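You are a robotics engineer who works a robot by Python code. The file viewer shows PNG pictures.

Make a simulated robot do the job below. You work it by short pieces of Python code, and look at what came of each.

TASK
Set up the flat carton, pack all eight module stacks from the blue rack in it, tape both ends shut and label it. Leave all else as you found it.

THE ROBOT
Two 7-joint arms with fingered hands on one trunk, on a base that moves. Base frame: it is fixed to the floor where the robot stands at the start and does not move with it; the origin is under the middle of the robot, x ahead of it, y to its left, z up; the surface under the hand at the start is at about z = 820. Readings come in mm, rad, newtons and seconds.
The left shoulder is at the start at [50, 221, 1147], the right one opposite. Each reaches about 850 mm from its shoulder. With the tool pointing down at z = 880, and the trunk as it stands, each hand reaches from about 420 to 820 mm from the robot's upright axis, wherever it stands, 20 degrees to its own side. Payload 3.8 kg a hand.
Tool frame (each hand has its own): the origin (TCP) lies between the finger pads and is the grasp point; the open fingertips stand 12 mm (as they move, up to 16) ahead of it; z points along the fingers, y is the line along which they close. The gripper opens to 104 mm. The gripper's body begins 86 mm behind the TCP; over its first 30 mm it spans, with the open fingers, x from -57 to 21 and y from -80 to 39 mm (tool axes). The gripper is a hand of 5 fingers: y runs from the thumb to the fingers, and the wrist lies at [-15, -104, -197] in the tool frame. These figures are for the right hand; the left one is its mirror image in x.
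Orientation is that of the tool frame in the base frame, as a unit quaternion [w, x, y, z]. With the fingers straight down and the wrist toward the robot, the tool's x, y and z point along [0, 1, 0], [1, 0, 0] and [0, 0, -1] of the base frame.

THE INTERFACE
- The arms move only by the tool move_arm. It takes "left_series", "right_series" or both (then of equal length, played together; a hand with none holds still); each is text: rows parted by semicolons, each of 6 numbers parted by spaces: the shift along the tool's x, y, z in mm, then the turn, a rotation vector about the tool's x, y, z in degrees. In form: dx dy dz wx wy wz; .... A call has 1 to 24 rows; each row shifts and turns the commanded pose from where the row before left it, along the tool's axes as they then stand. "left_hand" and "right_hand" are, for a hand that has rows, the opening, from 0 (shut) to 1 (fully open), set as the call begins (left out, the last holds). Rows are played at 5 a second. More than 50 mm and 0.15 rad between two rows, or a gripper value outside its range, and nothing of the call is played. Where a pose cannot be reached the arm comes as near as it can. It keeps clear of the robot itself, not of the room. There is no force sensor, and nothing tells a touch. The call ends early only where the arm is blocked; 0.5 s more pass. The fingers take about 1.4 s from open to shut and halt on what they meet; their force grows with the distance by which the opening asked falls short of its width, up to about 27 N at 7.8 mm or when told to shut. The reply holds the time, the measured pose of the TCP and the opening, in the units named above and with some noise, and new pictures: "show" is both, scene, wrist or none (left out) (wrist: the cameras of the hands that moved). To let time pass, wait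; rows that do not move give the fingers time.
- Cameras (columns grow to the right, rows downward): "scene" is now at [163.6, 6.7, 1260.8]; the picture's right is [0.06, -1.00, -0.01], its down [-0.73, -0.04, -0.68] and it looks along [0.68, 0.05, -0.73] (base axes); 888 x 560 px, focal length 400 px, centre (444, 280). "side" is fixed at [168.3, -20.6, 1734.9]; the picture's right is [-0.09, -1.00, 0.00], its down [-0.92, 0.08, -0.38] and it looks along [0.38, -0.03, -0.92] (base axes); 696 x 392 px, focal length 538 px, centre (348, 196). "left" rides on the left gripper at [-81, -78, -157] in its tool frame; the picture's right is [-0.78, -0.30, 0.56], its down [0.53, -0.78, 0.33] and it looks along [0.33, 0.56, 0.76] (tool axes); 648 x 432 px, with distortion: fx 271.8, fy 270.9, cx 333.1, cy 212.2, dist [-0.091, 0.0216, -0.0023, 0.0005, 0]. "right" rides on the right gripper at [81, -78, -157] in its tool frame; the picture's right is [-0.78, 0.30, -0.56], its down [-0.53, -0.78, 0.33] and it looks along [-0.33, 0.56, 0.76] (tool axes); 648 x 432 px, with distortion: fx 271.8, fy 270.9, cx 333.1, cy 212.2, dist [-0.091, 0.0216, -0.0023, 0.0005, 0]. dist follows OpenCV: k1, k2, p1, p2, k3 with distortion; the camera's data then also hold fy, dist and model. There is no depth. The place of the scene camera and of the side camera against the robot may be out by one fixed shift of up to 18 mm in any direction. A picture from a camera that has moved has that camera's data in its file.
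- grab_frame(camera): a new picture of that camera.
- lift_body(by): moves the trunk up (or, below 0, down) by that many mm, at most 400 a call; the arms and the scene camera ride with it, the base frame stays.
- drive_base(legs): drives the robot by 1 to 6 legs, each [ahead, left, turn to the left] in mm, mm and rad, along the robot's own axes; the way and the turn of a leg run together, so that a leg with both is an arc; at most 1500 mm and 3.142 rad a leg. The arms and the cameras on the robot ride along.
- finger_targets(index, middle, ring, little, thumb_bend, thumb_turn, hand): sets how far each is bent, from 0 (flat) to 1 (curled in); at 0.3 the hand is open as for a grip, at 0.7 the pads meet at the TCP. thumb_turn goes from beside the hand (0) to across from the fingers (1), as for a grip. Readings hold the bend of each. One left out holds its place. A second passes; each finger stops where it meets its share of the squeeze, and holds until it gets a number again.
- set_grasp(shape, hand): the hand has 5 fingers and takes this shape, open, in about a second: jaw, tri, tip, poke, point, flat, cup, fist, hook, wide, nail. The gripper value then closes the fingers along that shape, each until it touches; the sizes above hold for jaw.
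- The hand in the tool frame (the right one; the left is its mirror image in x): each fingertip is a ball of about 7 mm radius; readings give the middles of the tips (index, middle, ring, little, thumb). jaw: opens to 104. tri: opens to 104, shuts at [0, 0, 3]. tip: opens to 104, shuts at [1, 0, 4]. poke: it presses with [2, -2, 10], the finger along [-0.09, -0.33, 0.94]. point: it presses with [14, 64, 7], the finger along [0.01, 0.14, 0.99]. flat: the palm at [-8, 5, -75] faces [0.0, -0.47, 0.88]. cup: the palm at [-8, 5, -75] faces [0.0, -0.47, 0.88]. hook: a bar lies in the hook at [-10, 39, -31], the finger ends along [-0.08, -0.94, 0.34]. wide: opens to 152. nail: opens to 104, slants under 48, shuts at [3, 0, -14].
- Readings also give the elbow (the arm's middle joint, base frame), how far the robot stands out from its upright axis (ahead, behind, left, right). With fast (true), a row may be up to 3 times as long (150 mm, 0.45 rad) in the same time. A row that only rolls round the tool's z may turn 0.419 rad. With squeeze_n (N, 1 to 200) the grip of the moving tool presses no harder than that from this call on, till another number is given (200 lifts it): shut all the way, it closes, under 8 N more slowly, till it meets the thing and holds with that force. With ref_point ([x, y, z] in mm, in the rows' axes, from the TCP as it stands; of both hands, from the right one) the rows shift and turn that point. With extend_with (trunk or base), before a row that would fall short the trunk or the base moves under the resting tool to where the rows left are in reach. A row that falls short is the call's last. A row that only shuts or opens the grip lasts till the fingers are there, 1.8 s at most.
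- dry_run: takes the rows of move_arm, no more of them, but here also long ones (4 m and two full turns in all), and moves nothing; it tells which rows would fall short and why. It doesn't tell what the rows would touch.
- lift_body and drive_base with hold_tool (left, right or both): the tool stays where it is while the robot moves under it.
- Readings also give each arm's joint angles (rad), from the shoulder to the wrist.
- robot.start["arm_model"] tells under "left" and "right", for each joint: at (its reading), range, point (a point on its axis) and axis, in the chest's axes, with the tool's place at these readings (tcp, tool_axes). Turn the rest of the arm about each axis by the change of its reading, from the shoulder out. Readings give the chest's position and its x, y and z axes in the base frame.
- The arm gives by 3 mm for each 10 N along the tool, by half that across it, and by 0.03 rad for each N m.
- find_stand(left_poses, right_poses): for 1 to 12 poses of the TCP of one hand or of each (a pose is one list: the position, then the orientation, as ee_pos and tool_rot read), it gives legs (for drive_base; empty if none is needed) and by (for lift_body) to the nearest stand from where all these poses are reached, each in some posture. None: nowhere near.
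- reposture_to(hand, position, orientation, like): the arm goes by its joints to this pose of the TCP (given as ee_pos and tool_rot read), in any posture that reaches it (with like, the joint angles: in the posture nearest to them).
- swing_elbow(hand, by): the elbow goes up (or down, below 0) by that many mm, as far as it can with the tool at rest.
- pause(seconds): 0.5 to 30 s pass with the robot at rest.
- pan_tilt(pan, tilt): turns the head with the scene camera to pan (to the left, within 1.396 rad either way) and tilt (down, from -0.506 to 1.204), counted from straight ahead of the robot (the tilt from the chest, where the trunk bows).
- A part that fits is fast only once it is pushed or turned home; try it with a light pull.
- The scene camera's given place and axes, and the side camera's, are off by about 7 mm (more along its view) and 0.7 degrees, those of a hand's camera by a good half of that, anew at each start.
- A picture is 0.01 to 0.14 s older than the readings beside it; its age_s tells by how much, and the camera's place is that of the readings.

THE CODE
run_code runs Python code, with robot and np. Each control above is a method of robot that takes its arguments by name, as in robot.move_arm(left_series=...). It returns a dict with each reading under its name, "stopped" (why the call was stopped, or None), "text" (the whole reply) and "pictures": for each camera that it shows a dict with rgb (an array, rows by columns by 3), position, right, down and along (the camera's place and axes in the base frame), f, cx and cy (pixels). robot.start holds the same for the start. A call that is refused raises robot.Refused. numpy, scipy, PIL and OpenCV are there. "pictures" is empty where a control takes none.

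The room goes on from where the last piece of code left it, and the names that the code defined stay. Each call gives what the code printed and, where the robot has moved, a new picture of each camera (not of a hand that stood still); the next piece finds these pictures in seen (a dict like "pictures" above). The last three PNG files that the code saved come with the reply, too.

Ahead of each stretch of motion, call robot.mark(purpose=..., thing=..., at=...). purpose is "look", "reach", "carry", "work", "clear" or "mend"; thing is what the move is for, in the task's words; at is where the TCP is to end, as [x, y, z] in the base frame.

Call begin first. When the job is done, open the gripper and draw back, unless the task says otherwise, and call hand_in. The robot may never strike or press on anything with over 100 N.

Request:
begin()

```text
The code runs in /workdir/runs/start0.
time_s: 0.0
left_ee_pos: [558.9, 142.6, 1042.1]
left_tool_rot: [0.0, 0.707, 0.707, -0.001]
left_width: 103.7
left_shape: jaw
left_bend: [0.3, 0.3, 0.3, 0.3, 0.3, 0.97]
left_fingertips: [[-6.3, 58.6, 3.0], [10.7, 59.3, 4.3], [28.2, 60.1, 0.1], [42.9, 57.6, -18.6], [-0.1, -59.1, 1.9]]
left_joint angles: [0.995, 0.199, -0.318, 1.864, 0.274, -1.99, 0.393]
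left_elbow: [285.1, 269.5, 977.9]
right_ee_pos: [408.8, -266.3, 1009.0]
right_tool_rot: [0.0, 0.707, 0.707, 0.0]
right_width: 103.7
right_shape: jaw
right_bend: [0.3, 0.3, 0.3, 0.3, 0.3, 0.97]
right_fingertips: [[6.0, 57.8, 2.9], [-11.3, 59.2, 4.3], [-28.3, 59.1, -0.4], [-43.0, 57.0, -19.4], [-0.1, -58.8, 2.1]]
right_joint angles: [0.361, 1.915, -0.07, 2.45, 1.372, -1.004, 1.002]
right_elbow: [56.6, -497.8, 1247.5]
trunk travel left (down, up): [-225.0, 231.0]
robot x, y, heading: [-2.9, -0.1, 0.003]
stands out: [634.0, 316.0, 332.0, 575.0]
chest position: [10.6, 0.9, 1151.8]
chest axes: [[0.99, 0.0, -0.1411], [0.0, 1.0, 0.0001], [0.1411, -0.0001, 0.99]]
head pan, tilt: [0.065, 0.682]
at 0 s; pictures: scene, right, left, side
```

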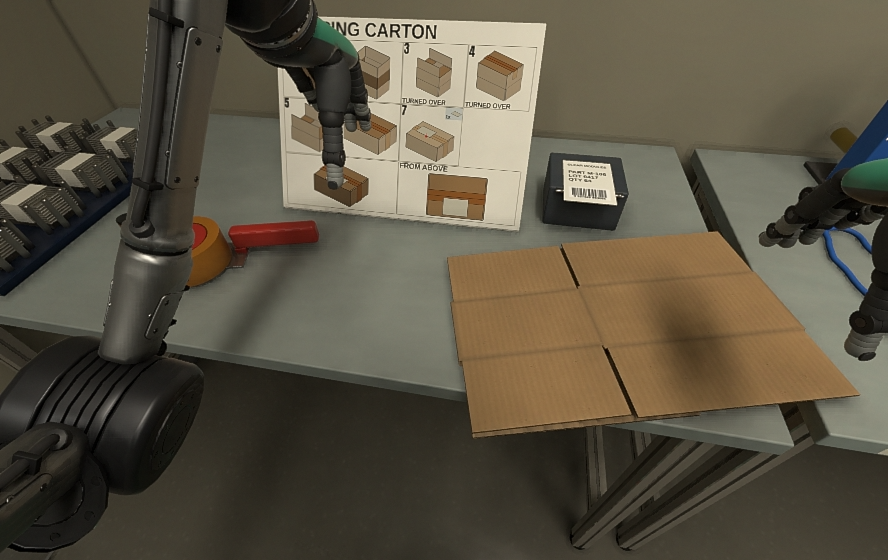

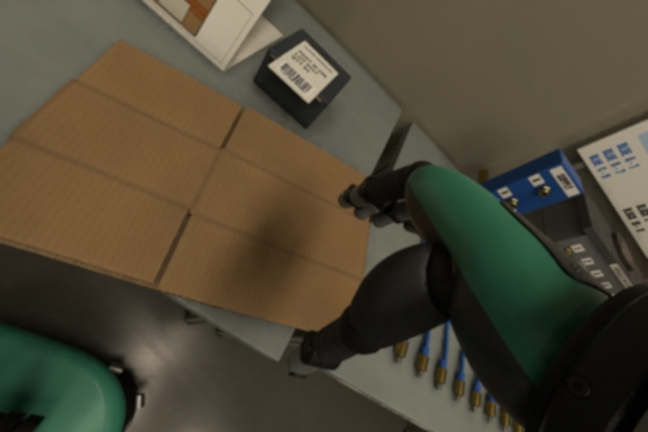

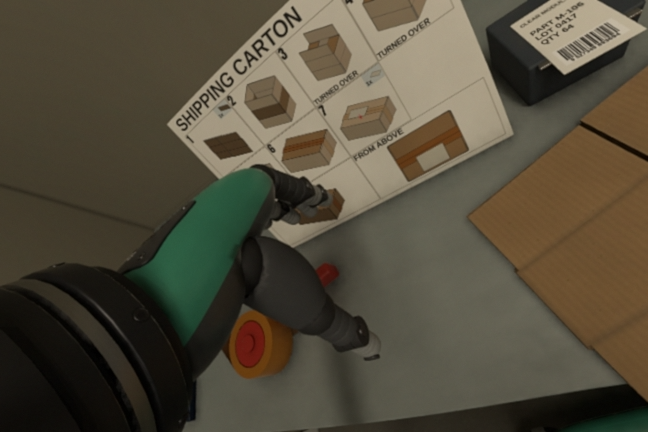

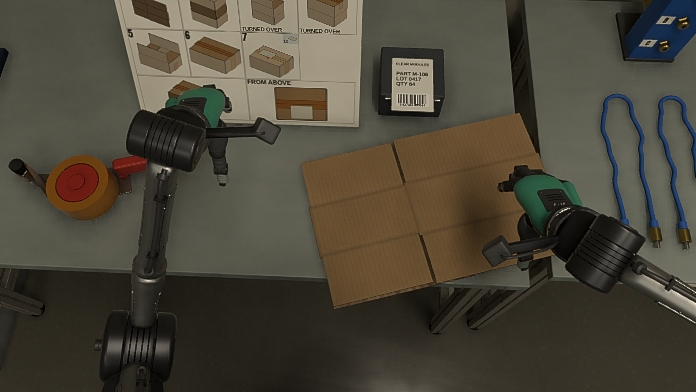

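```python
from PIL import Image
import cv2, json
st=robot.start
print(st.keys())
for k,v in st['pictures'].items():
    print(k,{a:(b if a!='rgb' else b.shape) for a,b in v.items()})
print(st['arm_model'])
def crop(p,box,s,name):
    im=Image.fromarray(p['rgb'] if isinstance(p,dict) else p).crop(box)
    im=im.resize((int(im.width*s),int(im.height*s)),Image.LANCZOS); im.save(name)
P=st['pictures']
crop(P['scene'],(260,0,560,240),4,'a.png')
crop(P['left'],(150,0,530,260),3.5,'b.png')
crop(P['side'],(100,0,400,140),4.5,'c.png')
```

```text
dict_keys(['stopped', 'text', 'time_s', 'left_ee_pos', 'left_tool_rot', 'left_width', 'left_shape', 'left_bend', 'left_fingertips', 'left_joint angles', 'left_elbow', 'right_ee_pos', 'right_tool_rot', 'right_width', 'right_shape', 'right_bend', 'right_fingertips', 'right_joint angles', 'right_elbow', 'trunk travel left (down, up)', 'robot x, y, heading', 'stands out', 'chest position', 'chest axes', 'head pan, tilt', 'pictures', 'arm_model'])
scene {'position': array([ 163.6,    6.7, 1260.8]), 'right': array([ 0.0631, -0.998 , -0.0091]), 'down': array([-0.733 , -0.0402, -0.6791]), 'along': array([ 0.6773,  0.0495, -0.734 ]), 'f': 399.6, 'cx': 444.0, 'cy': 280.0, 'age_s': 0.021, 'rgb': (560, 888, 3)}
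right {'position': array([ 330.8, -185.1, 1166.3]), 'right': array([ 0.2964, -0.7753,  0.5577]), 'down': array([-0.7763, -0.5358, -0.3322]), 'along': array([ 0.5564, -0.3345, -0.7606]), 'f': 271.8, 'cx': 333.1, 'cy': 212.2, 'fy': 270.9, 'dist': array([-0.091 ,  0.0216, -0.0023,  0.0005,  0.    ]), 'model': 'radial', 'age_s': 0.031, 'rgb': (432, 648, 3)}
left {'position': array([ 478.9,   61.5, 1196.5]), 'right': array([-0.2959, -0.7762, -0.5567]), 'down': array([-0.7782,  0.5338, -0.3308]), 'along': array([ 0.5539,  0.3354, -0.762 ]), 'f': 271.8, 'cx': 333.1, 'cy': 212.2, 'fy': 270.9, 'dist': array([-0.091 ,  0.0216, -0.0023,  0.0005,  0.    ]), 'model': 'radial', 'age_s': 0.027, 'rgb': (432, 648, 3)}
side {'position': array([ 168.3,  -20.6, 1734.9]), 'right': array([-0.0866, -0.9962,  0.    ]), 'down': array([-0.9201,  0.08  , -0.3834]), 'along': array([ 0.3819, -0.0332, -0.9236]), 'f': 538.5, 'cx': 348.0, 'cy': 196.0, 'age_s': 0.088, 'rgb': (392, 696, 3)}
{'left': {'at': [0.99431, 0.19897, -0.31678, 1.86331, 0.27471, -1.98933, 0.39252], 'range': [[-1.15192, 2.96706], [-0.40143, 2.56563], [-2.56563, 2.56563], [0.03491, 2.51327], [-2.86234, 2.86234], [-2.00713, 2.00713], [-3.00197, 3.00197]], 'point': [[39.7, 152.2, 0.2], [39.7, 221.2, 0.2], [111.7, 238.5, -46.6], [296.6, 269.8, -133.2], [357.1, 236.2, -49.0], [425.8, 158.3, 148.4], [464.8, 158.3, 109.6]], 'axis': [[0.0, -1.0, 0.0001], [0.5449, 0.0, 0.8385], [-0.822, -0.1976, 0.5342], [-0.0123, -0.9315, -0.3635], [-0.3082, 0.3494, -0.8848], [-0.2699, -0.924, -0.2708], [-0.7083, 0.0, 0.706]], 'slides': [False, False, False, False, False, False, False], 'tcp': [557.0, 143.2, -32.2], 'tool_axes': [[-0.0002, 1.0, -0.0002], [0.99, 0.0002, 0.1408], [0.1408, -0.0002, -0.99]]}, 'right': {'at': [0.36163, 1.91515, -0.06894, 2.45114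, 1.37148, -1.00374, 1.00217], 'range': [[-1.15192, 2.96706], [-0.40143, 2.56563], [-2.56563, 2.56563], [0.03491, 2.51327], [-2.86234, 2.86234], [-2.00713, 2.00713], [-3.00197, 3.00197]], 'point': [[39.7, -152.0, 0.2], [39.7, -221.0, 0.2], [29.2, -303.5, 27.9], [33.1, -496.6, 101.1], [126.2, -440.2, 107.7], [282.5, -281.7, 95.0], [321.5, -281.7, 56.2]], 'axis': [[0.0, -1.0, 0.0001], [-0.9352, 0.0, -0.354], [-0.1195, -0.9413, 0.3157], [-0.268, 0.3368, 0.9026], [0.701, 0.7109, -0.0571], [0.5948, -0.5385, 0.5969], [0.7084, 0.0002, -0.7058]], 'slides': [False, False, False, False, False, False, False], 'tcp': [413.8, -266.6, -85.6], 'tool_axes': [[-0.0001, 1.0, 0.0003], [0.99, 0.0, 0.141], [0.141, 0.0003, -0.99]]}}
at 0 s; pictures: a.png, b.png, c.png
```

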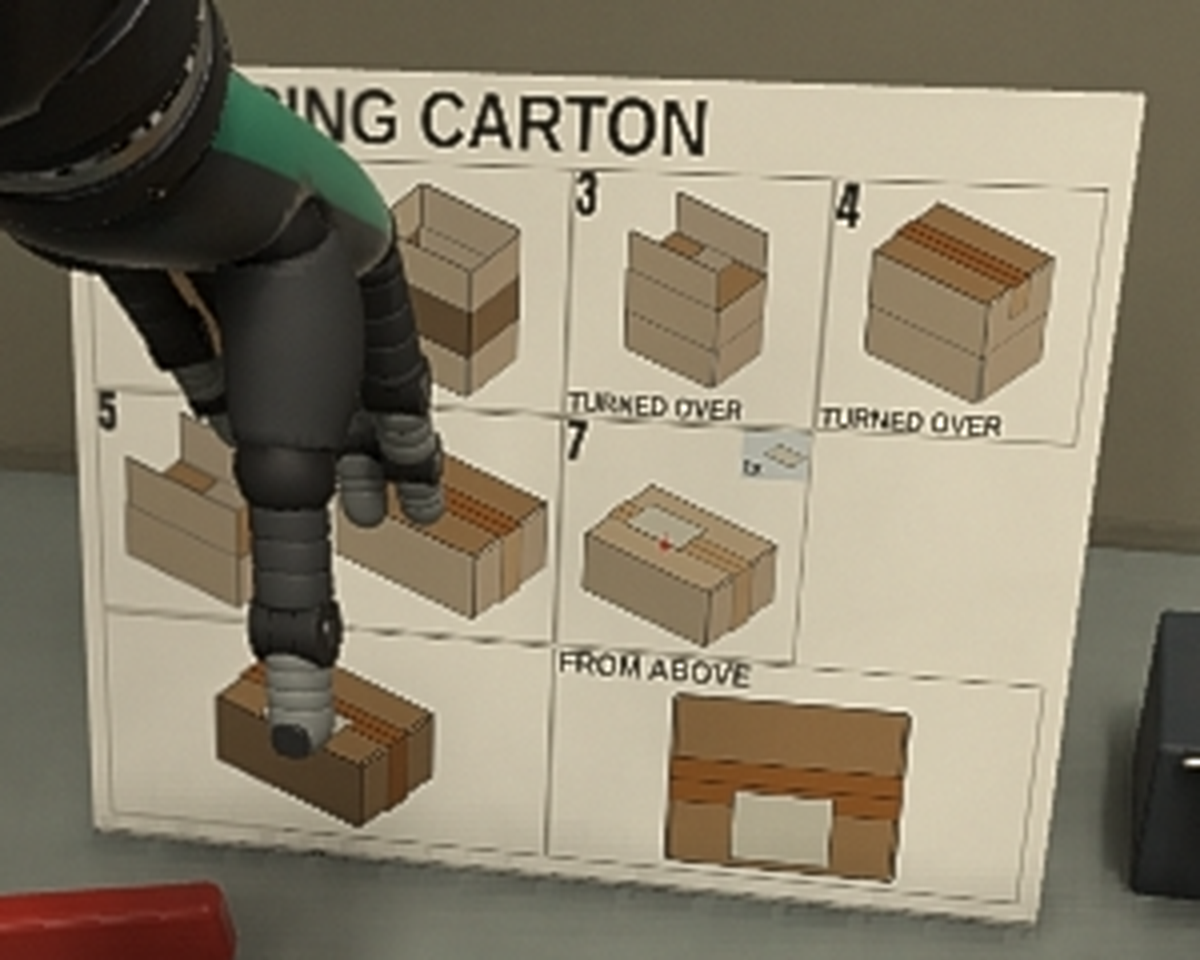

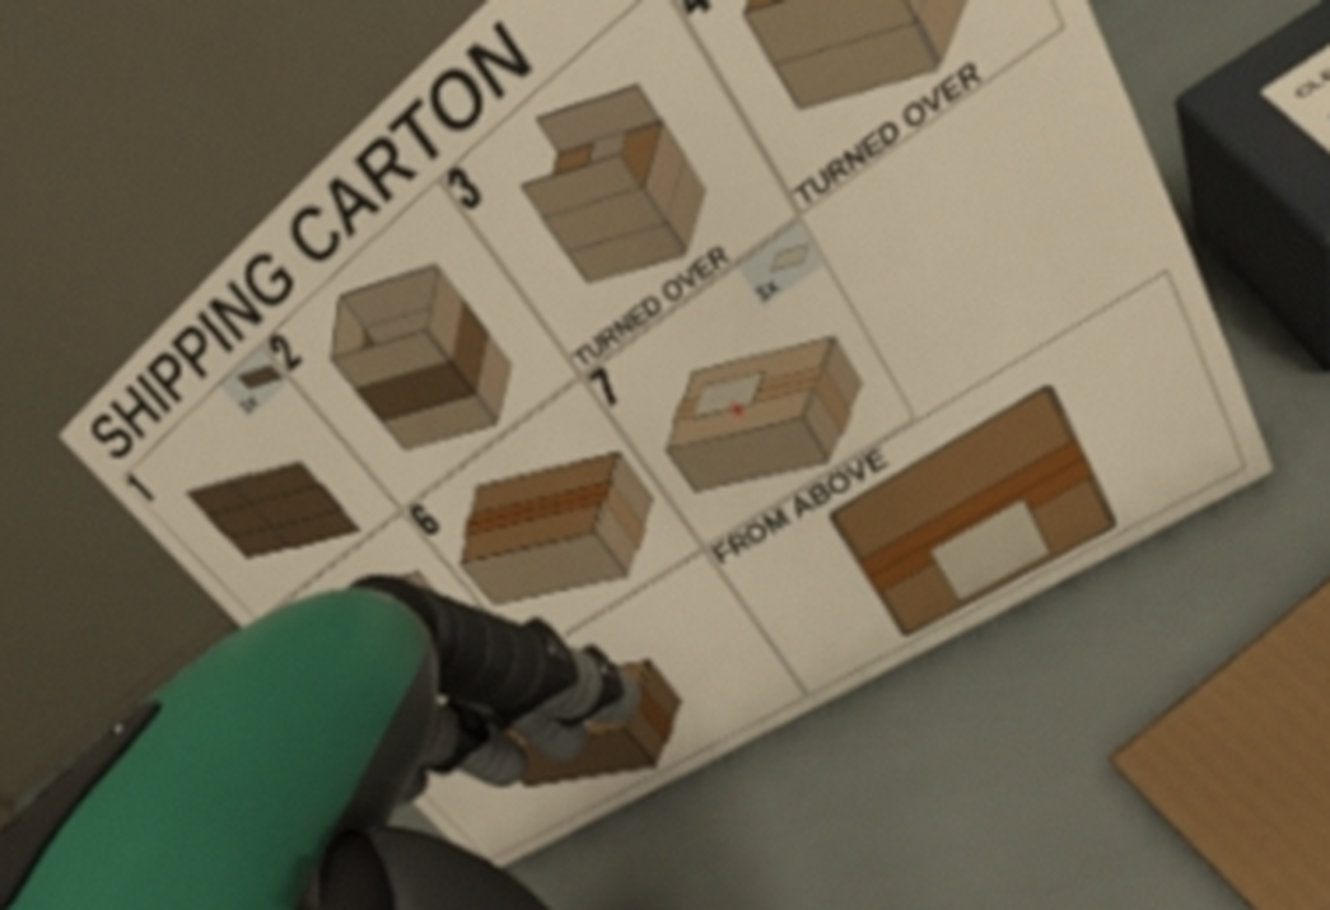

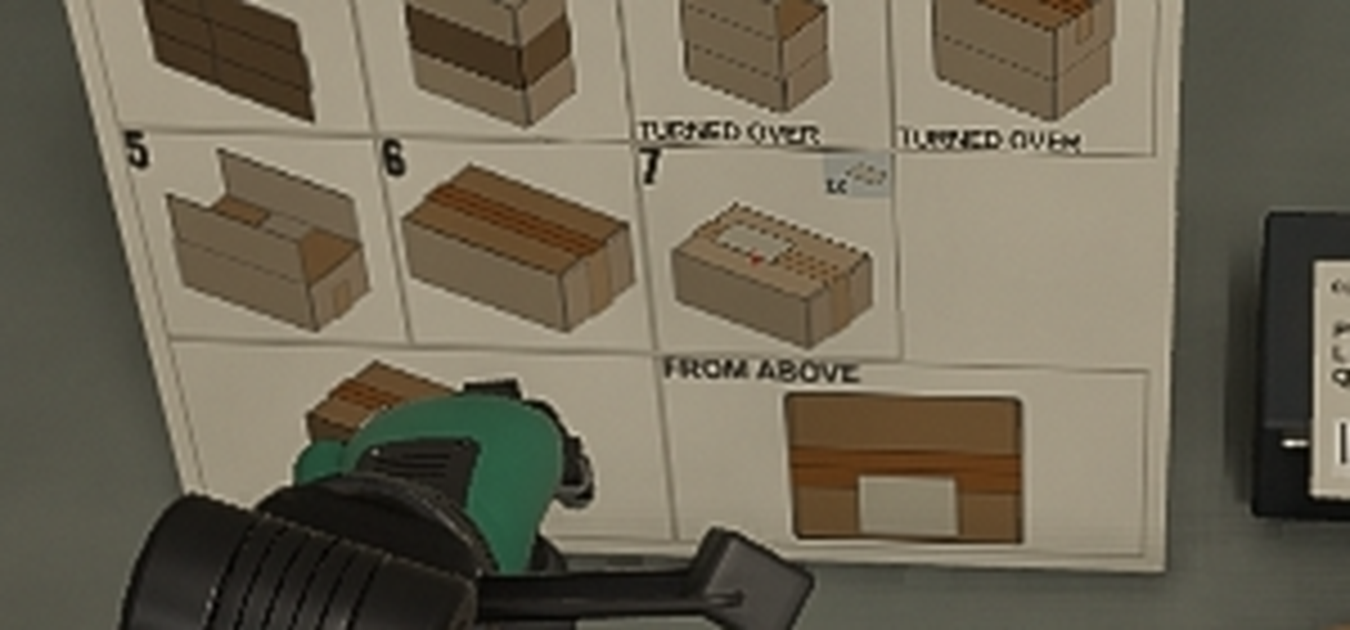

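```python
from scipy.spatial.transform import Rotation as Rot
np.set_printoptions(precision=1,suppress=True,linewidth=160)
def ray(p,u,v):
    f=p['f']; fy=p.get('fy',f)
    if 'dist' in p:
        K=np.array([[f,0,p['cx']],[0,fy,p['cy']],[0,0,1]])
        x,y=cv2.undistortPointsIter(np.array([[[u,v]]],float),K,np.array(p['dist'],float),None,None,(3,50,1e-9))[0,0] if hasattr(cv2,'undistortPointsIter') else cv2.undistortPoints(np.array([[[u,v]]],float),K,np.array(p['dist'],float))[0,0]
    else:
        x,y=(u-p['cx'])/f,(v-p['cy'])/fy
    d=np.array(p['along'])+x*np.array(p['right'])+y*np.array(p['down'])
    return np.array(p['position'],float),d/np.linalg.norm(d)
def onz(p,u,v,z):
    o,d=ray(p,u,v); return o+d*(z-o[2])/d[2]
def onplane(p,u,v,p0,n):
    o,d=ray(p,u,v); n=np.array(n,float); return o+d*np.dot(np.array(p0)-o,n)/np.dot(d,n)
def proj(p,X):
    X=np.atleast_2d(np.array(X,float))-np.array(p['position'])
    c=np.stack([X@np.array(p['right']),X@np.array(p['down']),X@np.array(p['along'])],1)
    x,y=c[:,0]/c[:,2],c[:,1]/c[:,2]
    if 'dist' in p:
        k1,k2,p1,p2,k3=p['dist']; r2=x*x+y*y; g=1+k1*r2+k2*r2*r2+k3*r2**3
        x,y=x*g+2*p1*x*y+p2*(r2+2*x*x), y*g+p1*(r2+2*y*y)+2*p2*x*y
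    return np.stack([p['cx']+p['f']*x,p['cy']+p.get('fy',p['f'])*y],1)
def tri(*obs):
    A=np.zeros((3,3));b=np.zeros(3);R=[]
    for p,u,v in obs:
        o,d=ray(p,u,v); M=np.eye(3)-np.outer(d,d);A+=M;b+=M@o;R.append((o,M))
    X=np.linalg.solve(A,b)
    return X,[round(float(np.linalg.norm(M@(X-o))),1) for o,M in R]
from PIL import ImageDraw
def zoom(p,box,s,name,pts=None,grid=20,gain=1.0):
    rgb=p['rgb'] if isinstance(p,dict) else p
    if gain!=1.0: rgb=np.clip(255*(rgb/255.)**(1/gain),0,255).astype(np.uint8)
    im=Image.fromarray(rgb).crop(box)
    im=im.resize((int(im.width*s),int(im.height*s)),Image.BICUBIC)
    d=ImageDraw.Draw(im)
    if grid:
        for u in range((box[0]//grid+1)*grid,box[2],grid):
            x=(u-box[0]+.5)*s; d.line([x,0,x,8],fill=(255,255,0)); d.text((x+2,8),str(u),fill=(255,255,0))
        for v in range((box[1]//grid+1)*grid,box[3],grid):
            y=(v-box[1]+.5)*s; d.line([0,y,8,y],fill=(255,255,0)); d.text((10,y-5),str(v),fill=(255,255,0))
    if pts is not None:
        for u,v in pts:
            x=(u-box[0]+.5)*s;y=(v-box[1]+.5)*s
            d.ellipse([x-3,y-3,x+3,y+3],outline=(0,255,255))
    im.save(name)
P0=dict(P)
zoom(P['scene'],(430,210,880,450),3,'a.png')
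zoom(P['side'],(280,90,580,320),4,'b.png')
robot.mark(purpose="look",thing="blue rack and tape gun",at=list(st['left_ee_pos']))
r=robot.pan_tilt(pan=0.85,tilt=0.65)
S1=r['pictures']['scene']
print(r['text'])
```

```text
time_s: 1.5
left_ee_pos: [558.9, 142.6, 1042.1]
left_tool_rot: [0.0, 0.707, 0.707, -0.001]
left_width: 103.7
left_shape: jaw
left_bend: [0.3, 0.3, 0.3, 0.3, 0.3, 0.97]
left_fingertips: [[-6.3, 58.6, 3.0], [10.7, 59.3, 4.3], [28.2, 60.1, 0.1], [42.9, 57.6, -18.6], [-0.1, -59.1, 1.9]]
left_joint angles: [0.995, 0.199, -0.318, 1.864, 0.274, -1.99, 0.393]
left_elbow: [285.1, 269.5, 977.9]
right_ee_pos: [408.8, -266.3, 1009.0]
right_tool_rot: [0.0, 0.707, 0.707, 0.0]
right_width: 103.7
right_shape: jaw
right_bend: [0.3, 0.3, 0.3, 0.3, 0.3, 0.97]
right_fingertips: [[6.0, 57.8, 2.9], [-11.3, 59.2, 4.3], [-28.3, 59.1, -0.4], [-43.0, 57.0, -19.4], [-0.1, -58.8, 2.1]]
right_joint angles: [0.361, 1.915, -0.07, 2.45, 1.372, -1.004, 1.002]
right_elbow: [56.6, -497.8, 1247.5]
trunk travel left (down, up): [-225.0, 231.0]
robot x, y, heading: [-2.9, -0.1, 0.003]
stands out: [634.0, 316.0, 332.0, 575.0]
chest position: [10.6, 0.9, 1151.8]
chest axes: [[0.99, 0.0, -0.141], [0.0, 1.0, 0.0001], [0.141, -0.0001, 0.99]]
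head pan, tilt: [0.85, 0.651]
at 2 s; pictures: scene, side, a.png, b.png
```

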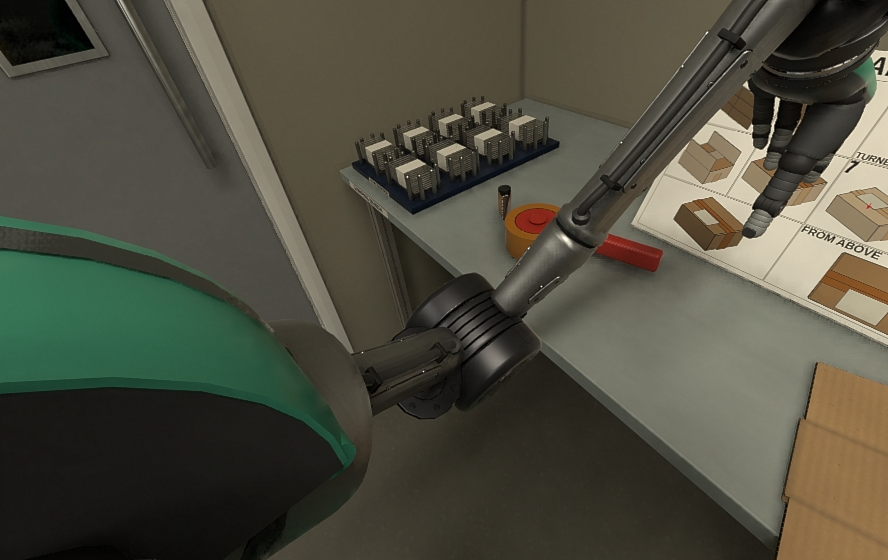

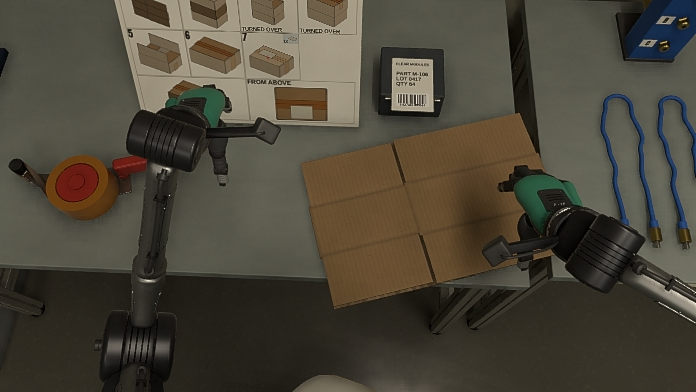

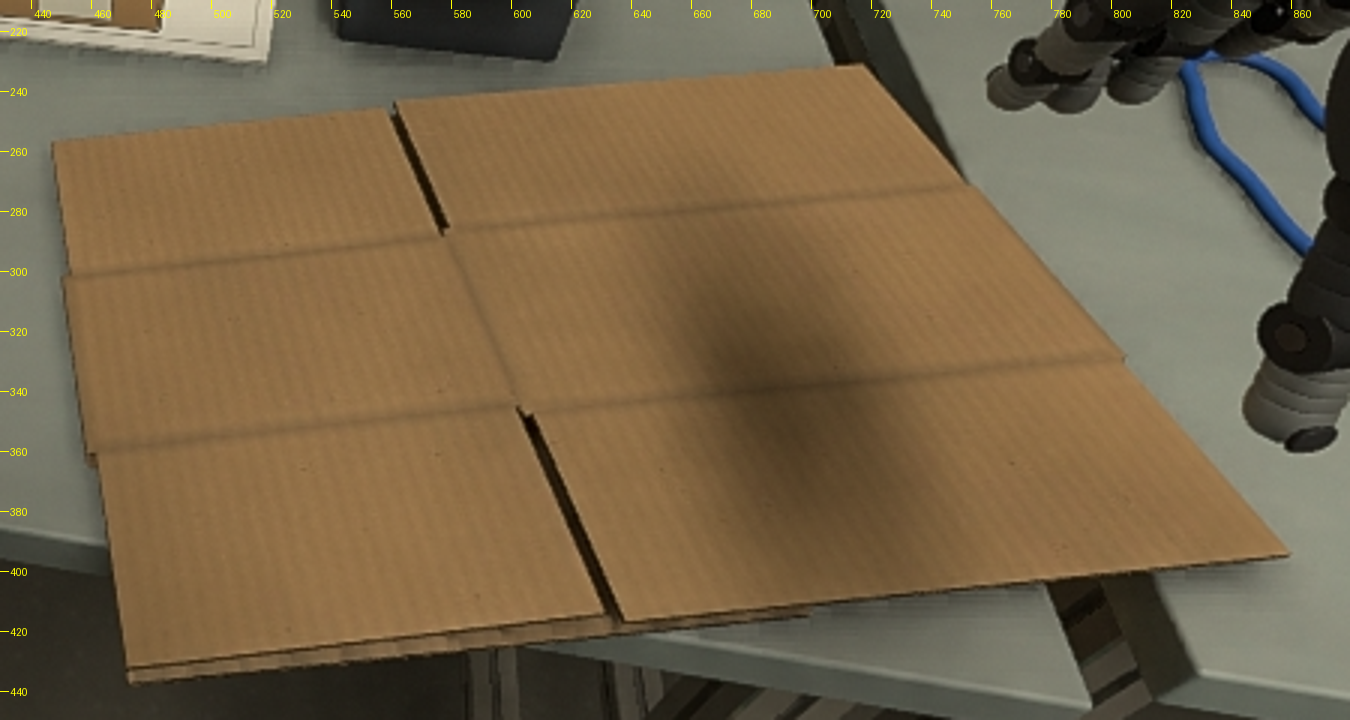

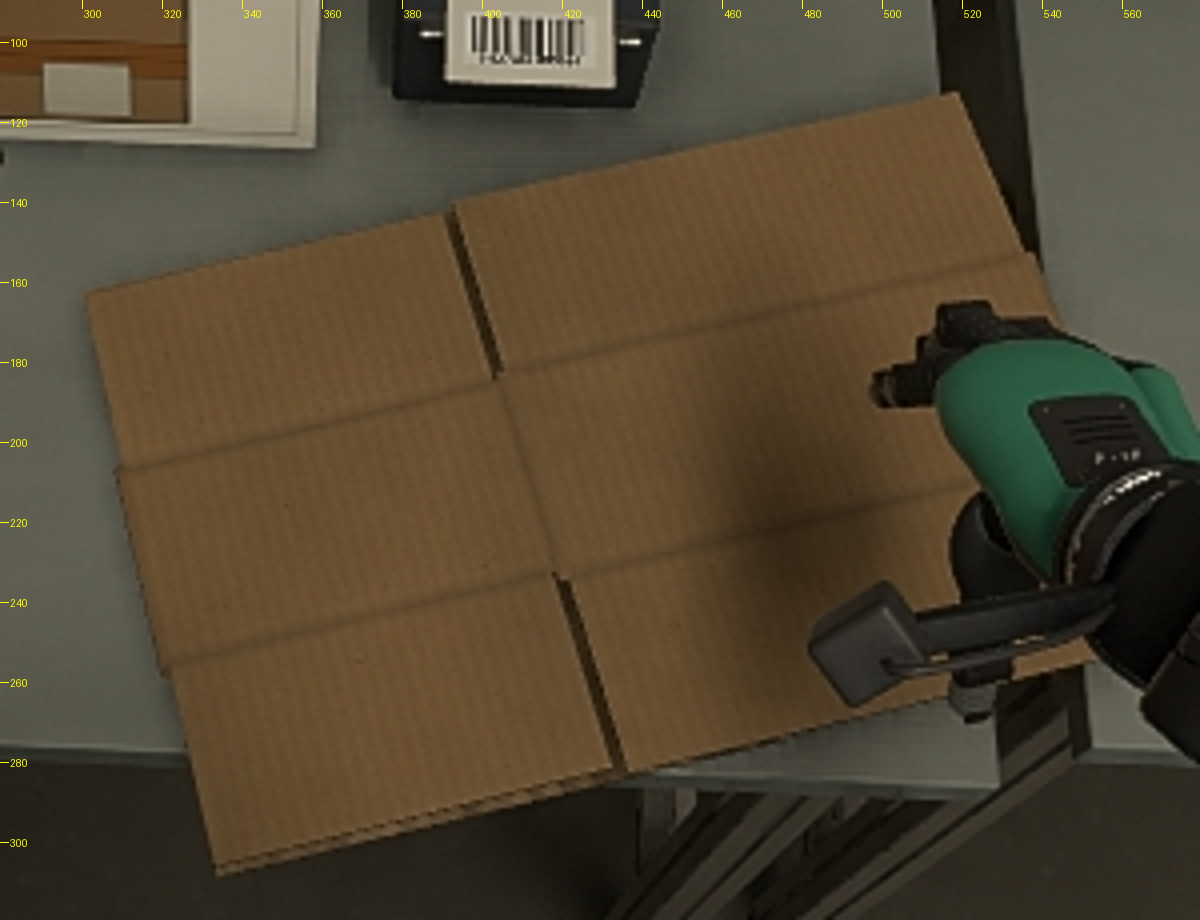

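```python
sc,sd,rc,lc=P0['scene'],P0['side'],P0['right'],P0['left']
pairs={'FL':((447,257),(300.7,162.5),(122,40),(469,217)),
'FR':((717.5,231),(519,112.3),None,None),
'NL':((472,432),(333,305.5),None,None),
'slotF':((561,243.5),(393,140),(243,108),None),
'creaseFmid':((577,287),(403.5,183),(222,149),None),
'creaseNmid':((602,345),(418,232.5),(190,211),None),
'slotN':((637,417),(436,282),(158,285),None),
'crFL':((451,301),(308.5,206.5),(77,80),(516,270)),
'crNL':((458.5,361),(319.5,256),(12,139),(590,347)),
'crFR':((754.5,271),(538,152.5),None,None),
}
for k,v in pairs.items():
    obs=[(c,)+q for c,q in zip((sc,sd,rc,lc),v) if q]
    print(k,tri(*obs),tri(*obs[:2])[0],[onz(c,u,vv,830) for c,u,vv in obs])
print(onz(sc,859,394,830),onz(sc,805,329,830))
print('table edge',onz(sd,0,265,820),onz(sd,320,278,820),onz(sd,528,286,820),onz(sd,513,100,820),onz(sc,0,315,820),onz(sc,460,392,820),onz(sc,793,446,820),onz(sc,675,147,820))
print(onz(S1,340,171,820),onz(S1,524,98,820),onz(S1,775,545,820))
zoom(S1,(335,85,575,225),5.5,'a.png',gain=1.3)
zoom(sc,(0,100,340,320),4,'b.png',gain=1.3)
zoom(sd,(0,130,180,240),7,'c.png',gain=1.5)
```

```text
FL (array([611.9,  37.1, 832.6]), [4.4, 9.2, 5.5, 6.7]) [624.8  32.4 815.5] [array([609.9,  34.2, 830. ]), array([617.6,  29. , 830. ]), array([612.3,  44.3, 830. ]), array([614. ,  43.6, 830. ])]
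FR (array([ 683.4, -396. ,  839.6]), [0.4, 0.4]) [ 683.4 -396.   839.6] [array([ 695. , -405.5,  830. ]), array([ 689.3, -399.7,  830. ])]
NL (array([354.2, -10.3, 791.1]), [0.1, 0.1]) [354.2 -10.3 791.1] [array([338.4,  -8.8, 830. ]), array([346.5, -10.8, 830. ])]
slotF (array([ 631.9, -138.6,  849.2]), [2.2, 9.5, 9.0]) [ 650.5 -147.2  829.7] [array([ 650.7, -145.9,  830. ]), array([ 649.9, -148.4,  830. ]), array([ 643. , -128.2,  830. ])]
creaseFmid (array([ 547.2, -149.8,  847.2]), [3.8, 6.2, 5.2]) [ 560.7 -157.5  826.9] [array([ 557.9, -156.3,  830. ]), array([ 559.4, -157. ,  830. ]), array([ 557.8, -142.5,  830. ])]
creaseNmid (array([ 450.7, -163.5,  850. ]), [4.0, 5.7, 4.3]) [ 462.1 -171.9  827.7] [array([ 459.8, -171.9,  830. ]), array([ 462.1, -170.5,  830. ]), array([ 457.4, -157.7,  830. ])]
slotN (array([ 363.4, -181.2,  849.8]), [6.3, 5.1, 6.2]) [ 370.1 -191.5  825.7] [array([ 366.1, -191.3,  830. ]), array([ 371.2, -188.9,  830. ]), array([ 368.3, -175. ,  830. ])]
crFL (array([527.4,  27.5, 826.9]), [4.5, 7.9, 5.9, 7.4]) [534.4  22.2 814.6] [array([521.7,  23.4, 830. ]), array([528.2,  19.7, 830. ]), array([523.1,  31.1, 830. ]), array([530. ,  34.4, 830. ])]
crNL (array([432. ,  13.1, 825.7]), [4.8, 7.8, 6.8, 6.8]) [442.3   8.1 802.9] [array([425.9,   9.2, 830. ]), array([434.2,   6. , 830. ]), array([427. ,  16.6, 830. ]), array([436. ,  19.5, 830. ])]
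crFR (array([ 594.5, -413.1,  840.2]), [0.6, 0.6]) [ 594.5 -413.1  840.2] [array([ 604.5, -423.7,  830. ]), array([ 599.8, -417.1,  830. ])]
[ 408.9 -452.3  830. ] [ 499.9 -440.6  830. ]
table edge [469.2 563.3 820. ] [397.8   8.1 820. ] [ 352.8 -347.4  820. ] [ 723.9 -397.9  820. ] [469.1 656.5 820. ] [389.7   5.9 820. ] [ 347.8 -354.4  820. ] [ 986.2 -434.8  820. ]
[511.5 980.4 820. ] [1141.9  917.3  820. ] [387.1  -9.4 820. ]
at 2 s; pictures: a.png, b.png, c.png
```

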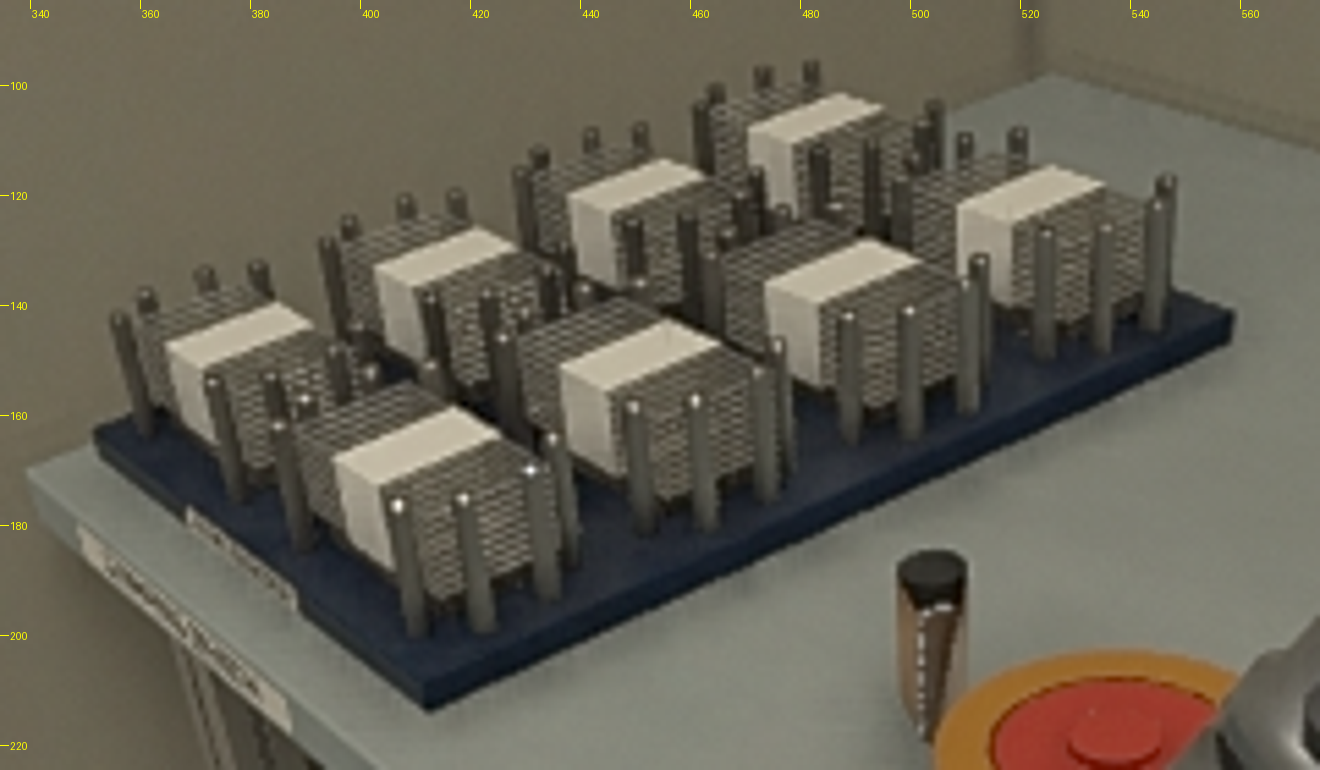

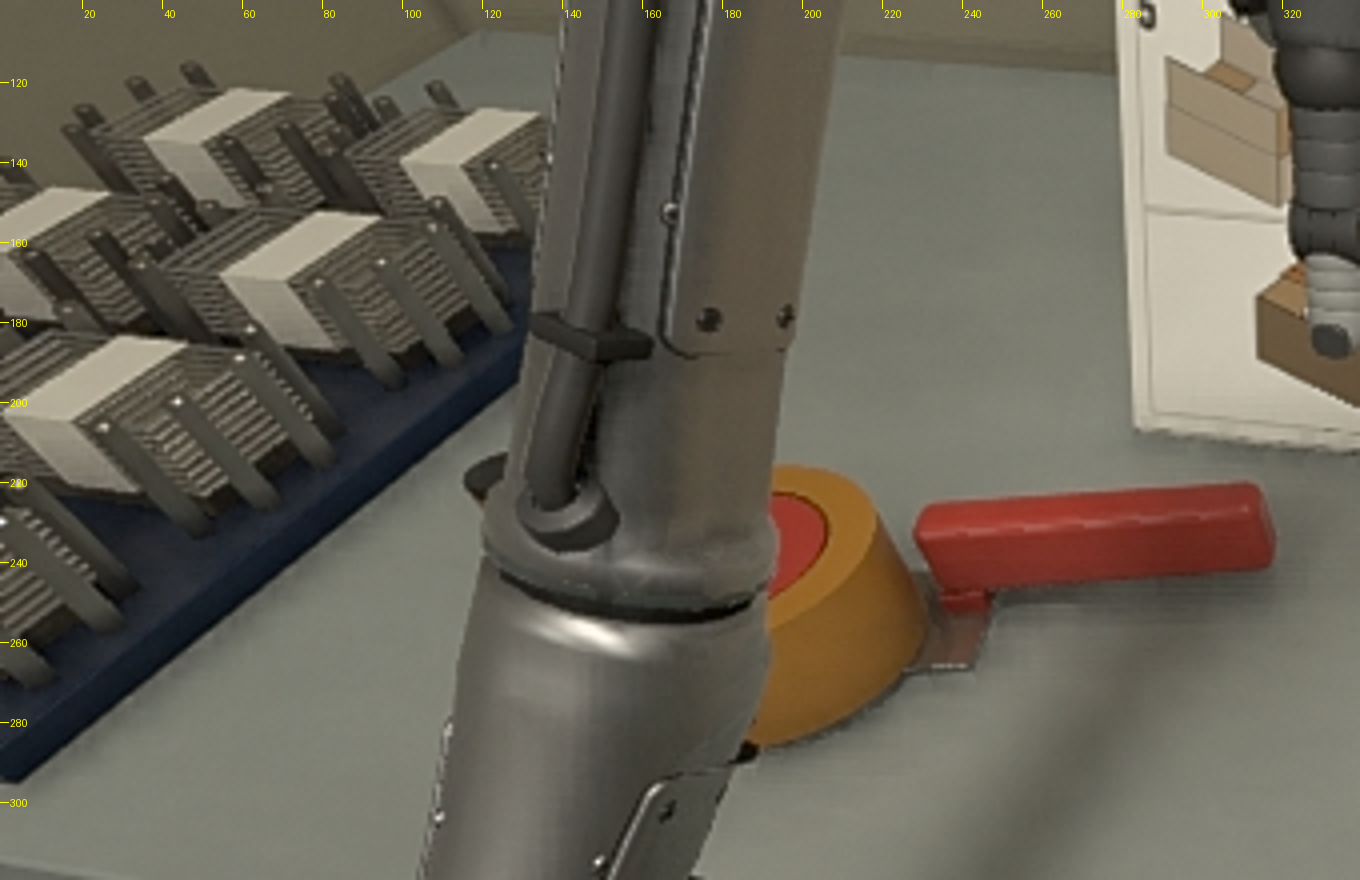

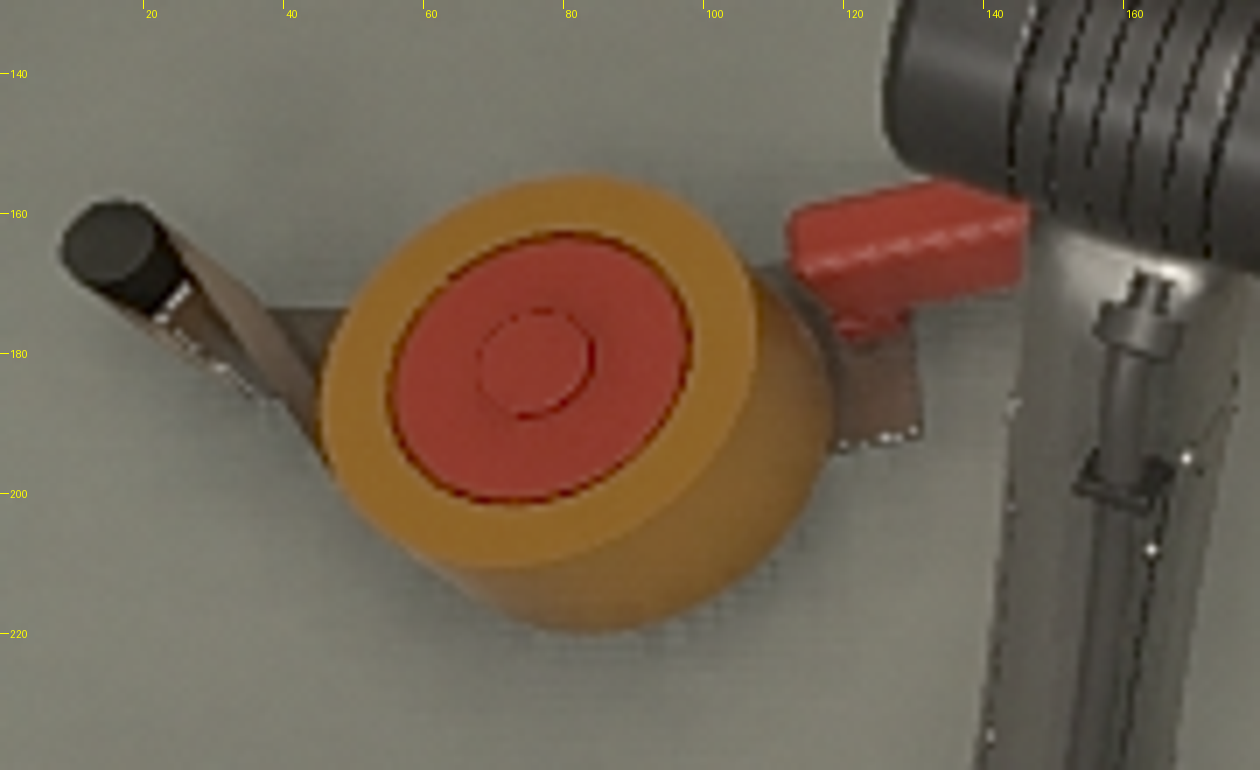

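```python
import time,datetime
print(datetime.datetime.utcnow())
def avg(cam,n=4):
    fr=[robot.grab_frame(camera=cam) for i in range(n)]
    ps=[f['pictures'][cam] for f in fr]
    p=dict(ps[-1]); p['rgb']=np.mean([q['rgb'].astype(float) for q in ps],0).round().astype(np.uint8)
    for k in ('position','right','down','along'): p[k]=np.mean([q[k] for q in ps],0)
    p['rd']={k:v for k,v in fr[-1].items() if k not in('pictures','text')}
    return p
def pose(r,h):
    q=r[h+'_tool_rot']; return np.array(r[h+'_ee_pos'],float),Rot.from_quat([q[1],q[2],q[3],q[0]]).as_matrix()
def tips(r,h):
    p,R=pose(r,h); return p+np.array(r[h+'_fingertips'])@R.T
R0=avg('right');L0=avg('left');D0=avg('side');S1=avg('scene')
print(R0['rd']['time_s'])
T=np.vstack([tips(st,'left'),tips(st,'right')])
zoom(R0,(0,0,420,400),3,'a.png',pts=proj(R0,T),gain=1.3)
zoom(L0,(200,0,648,432),3,'b.png',pts=proj(L0,T),gain=1.3)
zoom(sc,(260,0,888,380),2.3,'c.png',pts=proj(sc,T),gain=1.3)
```

```text
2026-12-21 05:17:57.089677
Traceback (most recent call last):
  File "code4", line 16, in <module>
    print(R0['rd']['time_s'])
          ~~~~~~~~^^^^^^^^^^
KeyError: 'time_s'
at 2 s; pictures: none, as the robot has not moved
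```

```python
print(R0['rd'])
T=np.vstack([tips(st,'left'),tips(st,'right')])
zoom(R0,(0,0,420,400),3,'a.png',pts=proj(R0,T),gain=1.3)
zoom(L0,(200,0,648,432),3,'b.png',pts=proj(L0,T),gain=1.3)
zoom(sc,(260,0,888,380),2.3,'c.png',pts=proj(sc,T),gain=1.3)
print(T, proj(sc,T), proj(sd,T))
```

```text
{'stopped': None, 'taken': ''}
[[ 617.5  136.3 1039. ]
 [ 618.2  153.3 1037.7]
 [ 619.   170.8 1041.9]
 [ 616.5  185.5 1060.6]
 [ 499.8  142.5 1040.3]
 [ 466.6 -260.3 1006.1]
 [ 468.  -277.6 1004.7]
 [ 467.9 -294.6 1009.4]
 [ 465.8 -309.3 1028.4]
 [ 350.  -266.4 1006.9]] [[361.3 123. ]
 [347.6 123.5]
 [332.6 119.5]
 [316.1 104.5]
 [330.8 177. ]
 [747.6 239.5]
 [765.  240.3]
 [786.7 237.2]
 [818.  223.3]
 [826.9 342.5]] [[218.1 106.8]
 [206.9 107.8]
 [194.5 106.7]
 [181.  102. ]
 [213.  177.9]
 [492.2 186.4]
 [503.4 185. ]
 [515.6 182.8]
 [529.8 178. ]
 [512.5 262.3]]
at 2 s; pictures: a.png, b.png, c.png
```

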